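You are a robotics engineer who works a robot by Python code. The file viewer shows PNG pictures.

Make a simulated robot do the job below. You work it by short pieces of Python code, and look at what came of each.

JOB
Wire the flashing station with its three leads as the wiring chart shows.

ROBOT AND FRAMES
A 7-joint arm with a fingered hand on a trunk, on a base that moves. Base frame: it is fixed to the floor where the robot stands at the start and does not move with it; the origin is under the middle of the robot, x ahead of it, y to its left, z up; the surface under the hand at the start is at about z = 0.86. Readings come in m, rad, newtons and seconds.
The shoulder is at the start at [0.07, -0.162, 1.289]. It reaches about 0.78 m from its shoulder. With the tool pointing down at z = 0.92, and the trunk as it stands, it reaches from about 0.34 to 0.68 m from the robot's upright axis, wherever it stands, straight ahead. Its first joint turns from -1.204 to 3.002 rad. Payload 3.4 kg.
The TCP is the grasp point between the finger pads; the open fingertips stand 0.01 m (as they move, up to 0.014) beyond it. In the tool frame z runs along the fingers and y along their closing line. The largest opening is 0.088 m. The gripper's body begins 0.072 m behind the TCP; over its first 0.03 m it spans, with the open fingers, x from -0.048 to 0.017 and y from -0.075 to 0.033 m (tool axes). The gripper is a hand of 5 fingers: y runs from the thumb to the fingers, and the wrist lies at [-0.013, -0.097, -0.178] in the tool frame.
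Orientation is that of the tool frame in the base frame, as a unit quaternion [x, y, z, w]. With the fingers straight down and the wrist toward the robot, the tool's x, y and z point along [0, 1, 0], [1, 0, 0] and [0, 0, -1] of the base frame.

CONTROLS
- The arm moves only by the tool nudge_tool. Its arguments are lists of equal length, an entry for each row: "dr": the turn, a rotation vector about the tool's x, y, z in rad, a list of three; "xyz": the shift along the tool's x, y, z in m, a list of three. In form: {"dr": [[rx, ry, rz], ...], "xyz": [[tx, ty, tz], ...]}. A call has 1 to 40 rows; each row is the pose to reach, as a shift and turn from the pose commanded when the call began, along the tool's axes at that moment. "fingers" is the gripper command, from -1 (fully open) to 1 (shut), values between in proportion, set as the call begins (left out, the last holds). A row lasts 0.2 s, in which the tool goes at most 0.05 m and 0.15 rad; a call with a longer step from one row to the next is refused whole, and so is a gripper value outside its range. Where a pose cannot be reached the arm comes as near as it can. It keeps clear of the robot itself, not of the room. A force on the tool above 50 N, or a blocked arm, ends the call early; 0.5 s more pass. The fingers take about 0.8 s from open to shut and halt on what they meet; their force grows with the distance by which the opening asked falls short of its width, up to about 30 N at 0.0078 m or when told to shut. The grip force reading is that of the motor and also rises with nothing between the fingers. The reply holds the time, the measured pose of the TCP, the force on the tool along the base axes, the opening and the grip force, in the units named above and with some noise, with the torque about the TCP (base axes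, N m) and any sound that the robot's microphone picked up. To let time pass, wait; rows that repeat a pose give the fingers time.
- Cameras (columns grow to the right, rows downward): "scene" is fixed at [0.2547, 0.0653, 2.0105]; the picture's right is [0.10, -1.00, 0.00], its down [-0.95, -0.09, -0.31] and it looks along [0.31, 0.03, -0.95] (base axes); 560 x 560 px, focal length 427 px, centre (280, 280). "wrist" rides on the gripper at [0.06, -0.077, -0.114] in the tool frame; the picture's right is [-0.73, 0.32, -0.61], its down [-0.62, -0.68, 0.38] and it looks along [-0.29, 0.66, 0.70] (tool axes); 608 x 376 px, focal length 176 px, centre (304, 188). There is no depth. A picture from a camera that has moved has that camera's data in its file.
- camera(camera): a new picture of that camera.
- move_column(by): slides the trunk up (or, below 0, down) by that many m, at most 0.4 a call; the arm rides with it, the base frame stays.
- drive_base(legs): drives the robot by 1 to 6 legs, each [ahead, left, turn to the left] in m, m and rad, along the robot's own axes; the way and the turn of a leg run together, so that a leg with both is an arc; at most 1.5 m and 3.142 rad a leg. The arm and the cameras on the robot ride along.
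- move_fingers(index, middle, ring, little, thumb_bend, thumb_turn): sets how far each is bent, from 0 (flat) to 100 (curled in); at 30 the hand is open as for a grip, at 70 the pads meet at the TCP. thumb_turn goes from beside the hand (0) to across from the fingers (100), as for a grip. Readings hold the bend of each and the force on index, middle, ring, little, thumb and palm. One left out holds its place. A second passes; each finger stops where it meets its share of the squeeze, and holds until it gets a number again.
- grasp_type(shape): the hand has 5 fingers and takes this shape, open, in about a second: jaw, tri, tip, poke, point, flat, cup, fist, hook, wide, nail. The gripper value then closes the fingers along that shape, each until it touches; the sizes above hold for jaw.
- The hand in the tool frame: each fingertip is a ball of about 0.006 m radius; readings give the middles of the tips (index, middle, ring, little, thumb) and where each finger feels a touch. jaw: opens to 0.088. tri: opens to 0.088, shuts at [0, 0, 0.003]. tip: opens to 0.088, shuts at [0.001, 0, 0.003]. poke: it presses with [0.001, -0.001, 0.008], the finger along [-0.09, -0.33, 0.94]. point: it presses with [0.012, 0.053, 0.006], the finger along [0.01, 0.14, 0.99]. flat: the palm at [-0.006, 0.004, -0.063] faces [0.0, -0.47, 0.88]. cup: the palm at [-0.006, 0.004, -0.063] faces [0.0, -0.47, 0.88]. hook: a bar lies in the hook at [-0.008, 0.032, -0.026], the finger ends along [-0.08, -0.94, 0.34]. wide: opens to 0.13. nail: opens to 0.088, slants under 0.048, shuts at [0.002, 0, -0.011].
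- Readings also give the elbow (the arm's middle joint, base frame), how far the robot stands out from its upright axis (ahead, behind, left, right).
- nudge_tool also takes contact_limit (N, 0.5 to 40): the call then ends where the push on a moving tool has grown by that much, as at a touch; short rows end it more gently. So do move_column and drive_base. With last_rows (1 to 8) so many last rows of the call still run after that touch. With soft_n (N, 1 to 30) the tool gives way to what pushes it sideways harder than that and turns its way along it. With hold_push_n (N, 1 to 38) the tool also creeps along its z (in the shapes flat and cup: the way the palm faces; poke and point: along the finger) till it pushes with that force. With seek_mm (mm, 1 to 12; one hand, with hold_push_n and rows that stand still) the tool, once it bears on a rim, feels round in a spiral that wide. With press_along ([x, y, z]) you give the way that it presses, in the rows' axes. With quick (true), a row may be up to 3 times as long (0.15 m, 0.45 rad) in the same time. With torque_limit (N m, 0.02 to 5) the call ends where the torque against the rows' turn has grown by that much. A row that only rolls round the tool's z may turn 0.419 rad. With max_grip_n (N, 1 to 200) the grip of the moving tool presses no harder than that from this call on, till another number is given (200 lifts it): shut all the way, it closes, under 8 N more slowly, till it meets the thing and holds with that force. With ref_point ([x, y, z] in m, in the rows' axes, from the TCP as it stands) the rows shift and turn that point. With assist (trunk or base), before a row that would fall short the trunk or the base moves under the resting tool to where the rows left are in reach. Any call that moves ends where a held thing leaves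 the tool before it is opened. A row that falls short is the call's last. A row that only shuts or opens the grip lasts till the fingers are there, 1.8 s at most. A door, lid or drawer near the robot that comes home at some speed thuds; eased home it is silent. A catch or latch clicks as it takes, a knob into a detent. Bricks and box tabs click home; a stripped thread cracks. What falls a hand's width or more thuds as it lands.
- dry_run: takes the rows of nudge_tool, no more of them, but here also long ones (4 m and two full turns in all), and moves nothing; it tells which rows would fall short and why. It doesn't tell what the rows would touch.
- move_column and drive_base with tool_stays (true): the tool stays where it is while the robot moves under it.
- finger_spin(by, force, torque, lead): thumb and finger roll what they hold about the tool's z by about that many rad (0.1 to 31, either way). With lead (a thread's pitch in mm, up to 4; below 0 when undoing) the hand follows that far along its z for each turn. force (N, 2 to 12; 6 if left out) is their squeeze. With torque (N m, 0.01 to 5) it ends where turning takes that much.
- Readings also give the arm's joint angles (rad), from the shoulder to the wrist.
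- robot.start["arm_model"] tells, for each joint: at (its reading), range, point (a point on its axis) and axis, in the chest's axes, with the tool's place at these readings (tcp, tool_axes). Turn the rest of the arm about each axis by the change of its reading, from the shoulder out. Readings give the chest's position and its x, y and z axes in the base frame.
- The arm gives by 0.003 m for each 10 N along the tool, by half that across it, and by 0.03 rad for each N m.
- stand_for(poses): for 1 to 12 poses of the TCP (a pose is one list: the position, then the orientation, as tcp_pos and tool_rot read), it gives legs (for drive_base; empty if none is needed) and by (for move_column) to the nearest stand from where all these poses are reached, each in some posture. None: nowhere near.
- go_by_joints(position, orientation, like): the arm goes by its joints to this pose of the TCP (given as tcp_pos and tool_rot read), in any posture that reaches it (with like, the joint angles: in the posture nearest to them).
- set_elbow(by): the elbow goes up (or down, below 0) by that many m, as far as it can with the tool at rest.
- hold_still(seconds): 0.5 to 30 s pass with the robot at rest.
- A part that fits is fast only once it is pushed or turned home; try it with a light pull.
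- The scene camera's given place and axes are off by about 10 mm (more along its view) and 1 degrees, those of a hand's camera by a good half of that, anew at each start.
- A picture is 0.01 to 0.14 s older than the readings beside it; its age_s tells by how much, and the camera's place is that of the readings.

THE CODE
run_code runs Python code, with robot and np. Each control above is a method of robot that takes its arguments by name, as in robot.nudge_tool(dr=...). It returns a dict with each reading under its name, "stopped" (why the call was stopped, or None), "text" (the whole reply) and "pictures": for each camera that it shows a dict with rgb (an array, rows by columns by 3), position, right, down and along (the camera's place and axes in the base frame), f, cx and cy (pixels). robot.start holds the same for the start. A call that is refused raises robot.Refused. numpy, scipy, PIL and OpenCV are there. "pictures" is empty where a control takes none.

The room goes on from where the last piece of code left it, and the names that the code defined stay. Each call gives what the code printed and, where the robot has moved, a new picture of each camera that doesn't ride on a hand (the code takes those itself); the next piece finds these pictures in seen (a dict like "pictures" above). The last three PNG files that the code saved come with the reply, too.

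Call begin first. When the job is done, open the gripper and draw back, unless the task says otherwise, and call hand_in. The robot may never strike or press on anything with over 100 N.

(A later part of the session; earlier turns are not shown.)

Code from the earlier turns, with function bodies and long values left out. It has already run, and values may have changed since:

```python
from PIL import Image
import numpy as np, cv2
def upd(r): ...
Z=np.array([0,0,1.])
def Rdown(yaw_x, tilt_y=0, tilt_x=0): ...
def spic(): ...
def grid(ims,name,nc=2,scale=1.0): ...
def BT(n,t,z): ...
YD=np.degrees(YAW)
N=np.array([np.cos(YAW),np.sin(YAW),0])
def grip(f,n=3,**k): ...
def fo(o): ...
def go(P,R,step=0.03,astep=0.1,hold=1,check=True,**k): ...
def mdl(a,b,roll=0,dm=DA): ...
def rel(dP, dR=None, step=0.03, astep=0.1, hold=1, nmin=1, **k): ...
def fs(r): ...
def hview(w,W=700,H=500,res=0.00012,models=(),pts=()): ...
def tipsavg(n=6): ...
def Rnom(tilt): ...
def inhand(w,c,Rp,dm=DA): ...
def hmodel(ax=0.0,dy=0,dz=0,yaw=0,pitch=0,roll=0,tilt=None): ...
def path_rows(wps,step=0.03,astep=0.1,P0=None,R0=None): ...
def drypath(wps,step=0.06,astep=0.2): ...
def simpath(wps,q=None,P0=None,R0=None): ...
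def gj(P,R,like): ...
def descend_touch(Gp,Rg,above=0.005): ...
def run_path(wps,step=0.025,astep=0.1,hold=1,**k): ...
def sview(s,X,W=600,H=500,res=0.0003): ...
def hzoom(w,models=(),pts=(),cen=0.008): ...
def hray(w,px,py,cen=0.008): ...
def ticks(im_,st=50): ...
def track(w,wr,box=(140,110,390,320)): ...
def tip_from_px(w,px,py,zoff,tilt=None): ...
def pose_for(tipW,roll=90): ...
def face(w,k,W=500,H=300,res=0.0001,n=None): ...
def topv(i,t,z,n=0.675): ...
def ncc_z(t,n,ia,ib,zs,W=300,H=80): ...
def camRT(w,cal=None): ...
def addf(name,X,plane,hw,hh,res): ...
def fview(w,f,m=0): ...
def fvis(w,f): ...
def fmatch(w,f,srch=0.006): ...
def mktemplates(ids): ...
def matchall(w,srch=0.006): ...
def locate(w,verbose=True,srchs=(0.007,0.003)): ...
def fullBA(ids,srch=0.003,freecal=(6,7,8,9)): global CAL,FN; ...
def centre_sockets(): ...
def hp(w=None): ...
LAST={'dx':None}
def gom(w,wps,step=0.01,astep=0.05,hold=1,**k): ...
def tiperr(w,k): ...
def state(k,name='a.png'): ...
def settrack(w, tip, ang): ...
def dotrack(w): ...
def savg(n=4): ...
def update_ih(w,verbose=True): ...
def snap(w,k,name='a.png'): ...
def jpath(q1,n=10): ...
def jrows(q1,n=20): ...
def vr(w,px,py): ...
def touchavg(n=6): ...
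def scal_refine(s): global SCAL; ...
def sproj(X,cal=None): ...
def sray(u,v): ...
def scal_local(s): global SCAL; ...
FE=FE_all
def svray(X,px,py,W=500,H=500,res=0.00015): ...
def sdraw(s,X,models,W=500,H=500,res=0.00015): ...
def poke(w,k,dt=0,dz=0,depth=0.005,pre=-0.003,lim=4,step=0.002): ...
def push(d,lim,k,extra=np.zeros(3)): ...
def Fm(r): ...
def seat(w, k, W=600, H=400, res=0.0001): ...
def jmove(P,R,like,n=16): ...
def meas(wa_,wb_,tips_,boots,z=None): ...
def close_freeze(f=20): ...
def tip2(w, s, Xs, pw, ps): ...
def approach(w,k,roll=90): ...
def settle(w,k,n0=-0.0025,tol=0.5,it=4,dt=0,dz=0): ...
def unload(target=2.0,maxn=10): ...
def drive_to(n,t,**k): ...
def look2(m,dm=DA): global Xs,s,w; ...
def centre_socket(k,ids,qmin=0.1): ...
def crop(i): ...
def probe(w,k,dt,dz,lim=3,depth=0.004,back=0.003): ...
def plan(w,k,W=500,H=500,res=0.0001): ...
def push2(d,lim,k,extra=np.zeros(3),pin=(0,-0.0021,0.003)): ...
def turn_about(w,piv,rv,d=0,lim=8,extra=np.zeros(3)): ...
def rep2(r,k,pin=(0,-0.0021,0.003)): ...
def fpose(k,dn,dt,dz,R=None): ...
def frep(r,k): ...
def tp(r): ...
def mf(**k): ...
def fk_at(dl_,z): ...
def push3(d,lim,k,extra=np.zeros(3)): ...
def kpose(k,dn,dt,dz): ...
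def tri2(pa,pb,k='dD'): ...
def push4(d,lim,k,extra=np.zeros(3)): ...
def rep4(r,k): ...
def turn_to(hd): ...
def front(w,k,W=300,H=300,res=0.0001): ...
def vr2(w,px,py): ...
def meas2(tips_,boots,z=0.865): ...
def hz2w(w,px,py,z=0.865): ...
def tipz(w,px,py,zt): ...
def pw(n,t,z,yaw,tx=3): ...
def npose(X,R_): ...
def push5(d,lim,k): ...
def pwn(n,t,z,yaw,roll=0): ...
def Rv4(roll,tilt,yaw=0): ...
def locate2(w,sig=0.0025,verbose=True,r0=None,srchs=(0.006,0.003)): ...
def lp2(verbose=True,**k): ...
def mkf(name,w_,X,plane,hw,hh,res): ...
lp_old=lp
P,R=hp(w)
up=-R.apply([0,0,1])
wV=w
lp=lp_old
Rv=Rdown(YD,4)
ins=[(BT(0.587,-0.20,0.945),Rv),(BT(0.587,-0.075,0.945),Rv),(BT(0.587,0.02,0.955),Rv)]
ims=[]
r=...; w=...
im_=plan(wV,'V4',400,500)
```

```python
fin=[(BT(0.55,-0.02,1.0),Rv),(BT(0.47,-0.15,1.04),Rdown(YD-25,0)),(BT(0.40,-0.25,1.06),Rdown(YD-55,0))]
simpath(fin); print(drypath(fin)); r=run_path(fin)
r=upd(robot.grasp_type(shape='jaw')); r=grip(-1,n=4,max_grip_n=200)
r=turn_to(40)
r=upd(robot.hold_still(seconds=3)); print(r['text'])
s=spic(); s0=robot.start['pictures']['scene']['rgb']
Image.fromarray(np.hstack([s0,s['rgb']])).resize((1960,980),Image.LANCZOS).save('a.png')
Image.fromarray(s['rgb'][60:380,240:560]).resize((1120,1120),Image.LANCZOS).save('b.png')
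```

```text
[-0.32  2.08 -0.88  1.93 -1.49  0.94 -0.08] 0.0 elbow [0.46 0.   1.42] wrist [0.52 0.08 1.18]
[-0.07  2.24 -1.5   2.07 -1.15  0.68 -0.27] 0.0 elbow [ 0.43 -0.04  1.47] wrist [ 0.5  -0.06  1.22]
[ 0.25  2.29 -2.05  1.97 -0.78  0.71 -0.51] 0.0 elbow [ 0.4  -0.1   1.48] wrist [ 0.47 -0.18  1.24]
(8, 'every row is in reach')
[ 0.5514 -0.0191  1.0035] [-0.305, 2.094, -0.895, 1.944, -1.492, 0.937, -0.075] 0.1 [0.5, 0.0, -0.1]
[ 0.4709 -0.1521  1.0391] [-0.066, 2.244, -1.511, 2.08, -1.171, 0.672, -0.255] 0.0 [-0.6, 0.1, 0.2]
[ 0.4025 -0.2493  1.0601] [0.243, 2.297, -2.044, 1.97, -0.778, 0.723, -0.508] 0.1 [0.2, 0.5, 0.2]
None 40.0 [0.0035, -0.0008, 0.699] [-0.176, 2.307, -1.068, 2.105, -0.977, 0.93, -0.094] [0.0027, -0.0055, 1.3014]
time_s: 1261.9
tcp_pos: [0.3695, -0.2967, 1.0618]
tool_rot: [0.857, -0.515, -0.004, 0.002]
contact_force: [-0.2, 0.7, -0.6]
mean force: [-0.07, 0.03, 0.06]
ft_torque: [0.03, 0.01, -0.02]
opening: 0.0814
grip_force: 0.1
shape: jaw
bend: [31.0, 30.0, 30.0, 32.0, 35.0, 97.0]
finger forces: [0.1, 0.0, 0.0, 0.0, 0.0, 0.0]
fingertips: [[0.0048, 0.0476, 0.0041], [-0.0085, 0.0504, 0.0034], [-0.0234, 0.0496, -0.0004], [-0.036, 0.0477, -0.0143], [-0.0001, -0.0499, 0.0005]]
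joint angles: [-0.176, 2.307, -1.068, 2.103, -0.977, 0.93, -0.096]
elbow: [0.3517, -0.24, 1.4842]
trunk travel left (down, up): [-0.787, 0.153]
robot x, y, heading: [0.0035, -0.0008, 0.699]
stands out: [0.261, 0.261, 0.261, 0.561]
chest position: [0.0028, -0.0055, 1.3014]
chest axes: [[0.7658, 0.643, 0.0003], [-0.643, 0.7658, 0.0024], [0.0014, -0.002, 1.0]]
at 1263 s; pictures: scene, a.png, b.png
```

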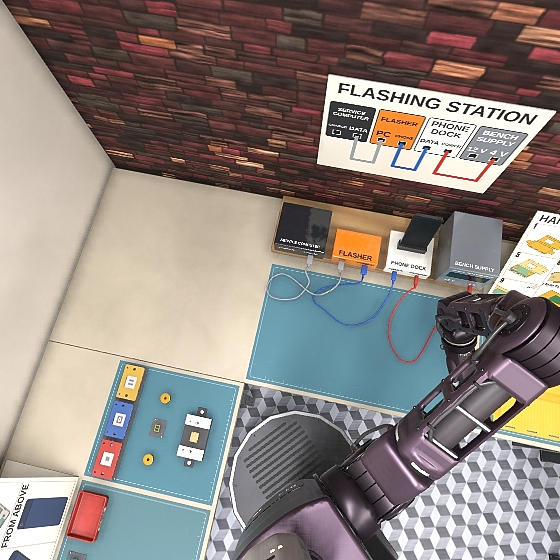

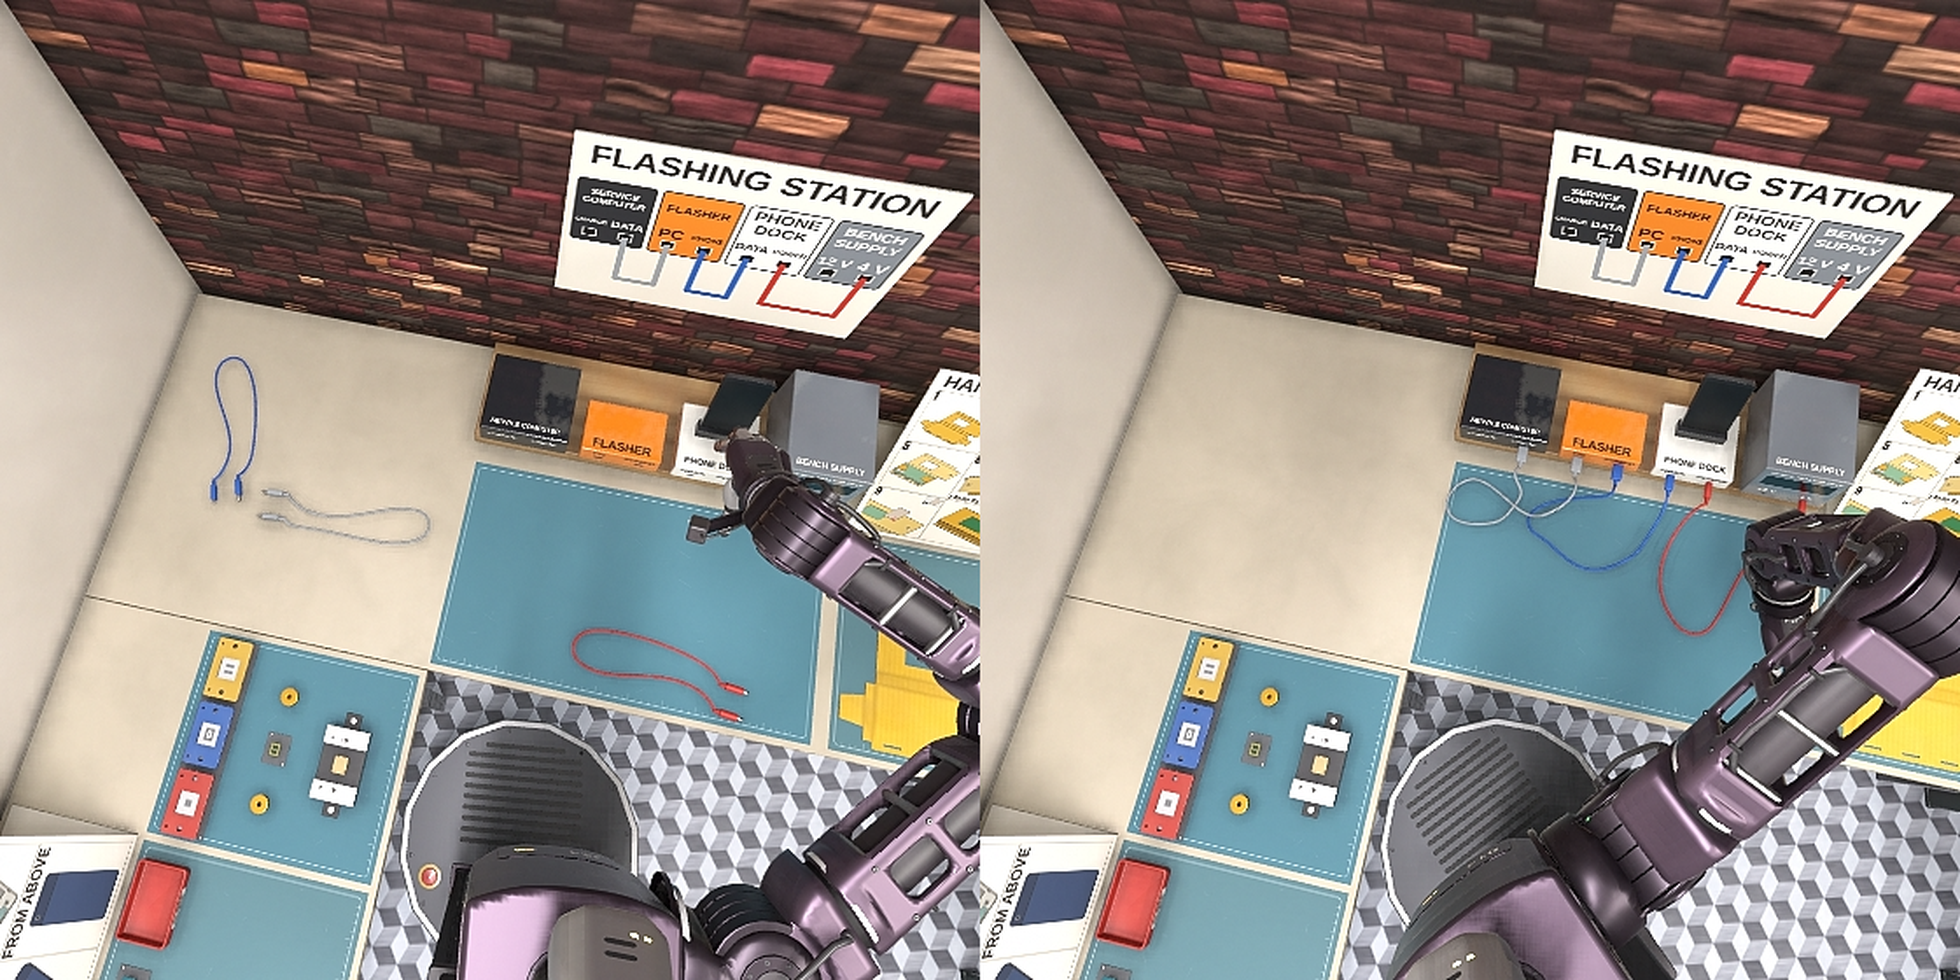

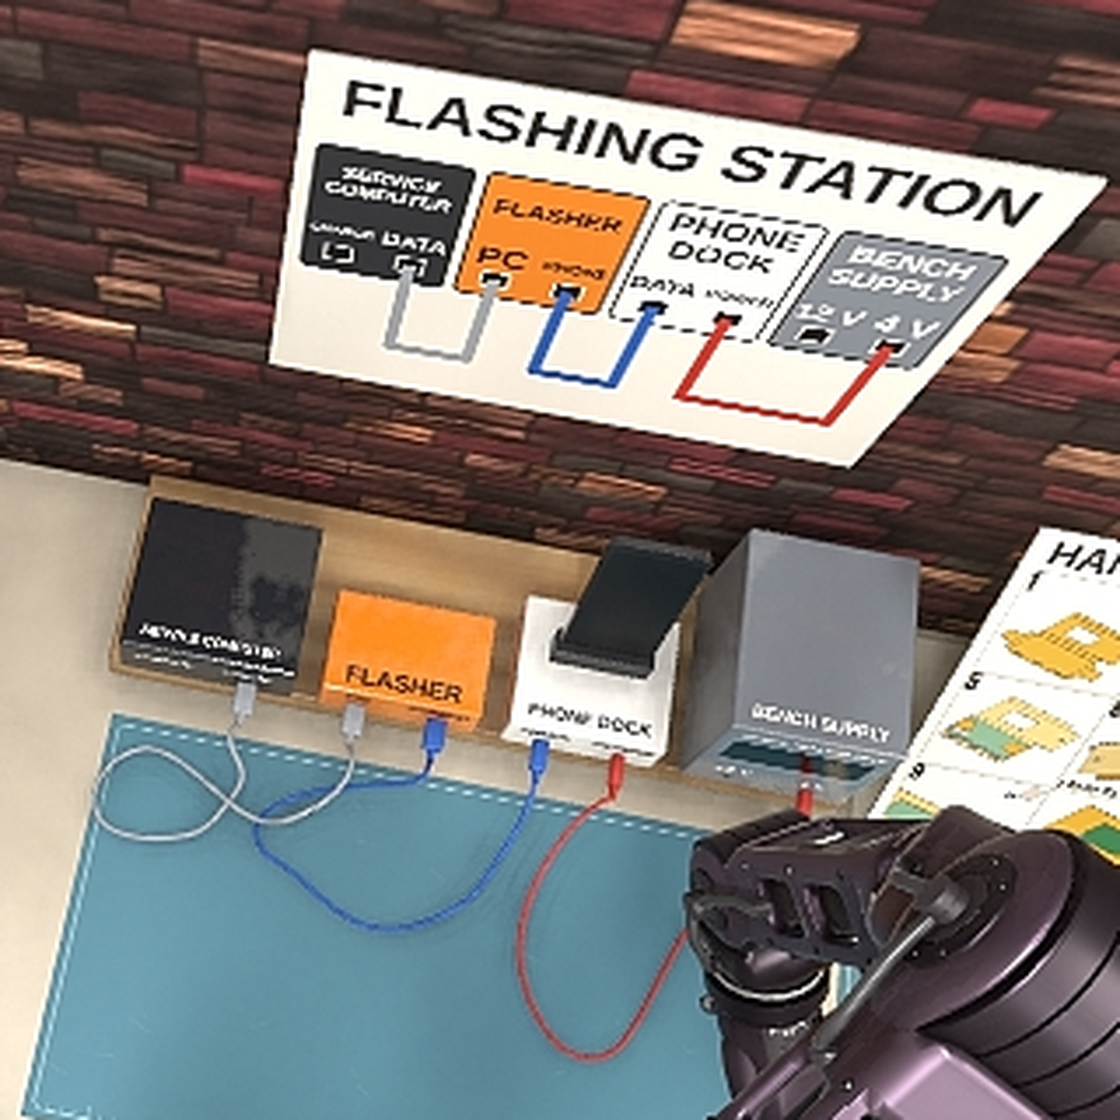

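Request:
hand_in()

```text
Handed in.
```

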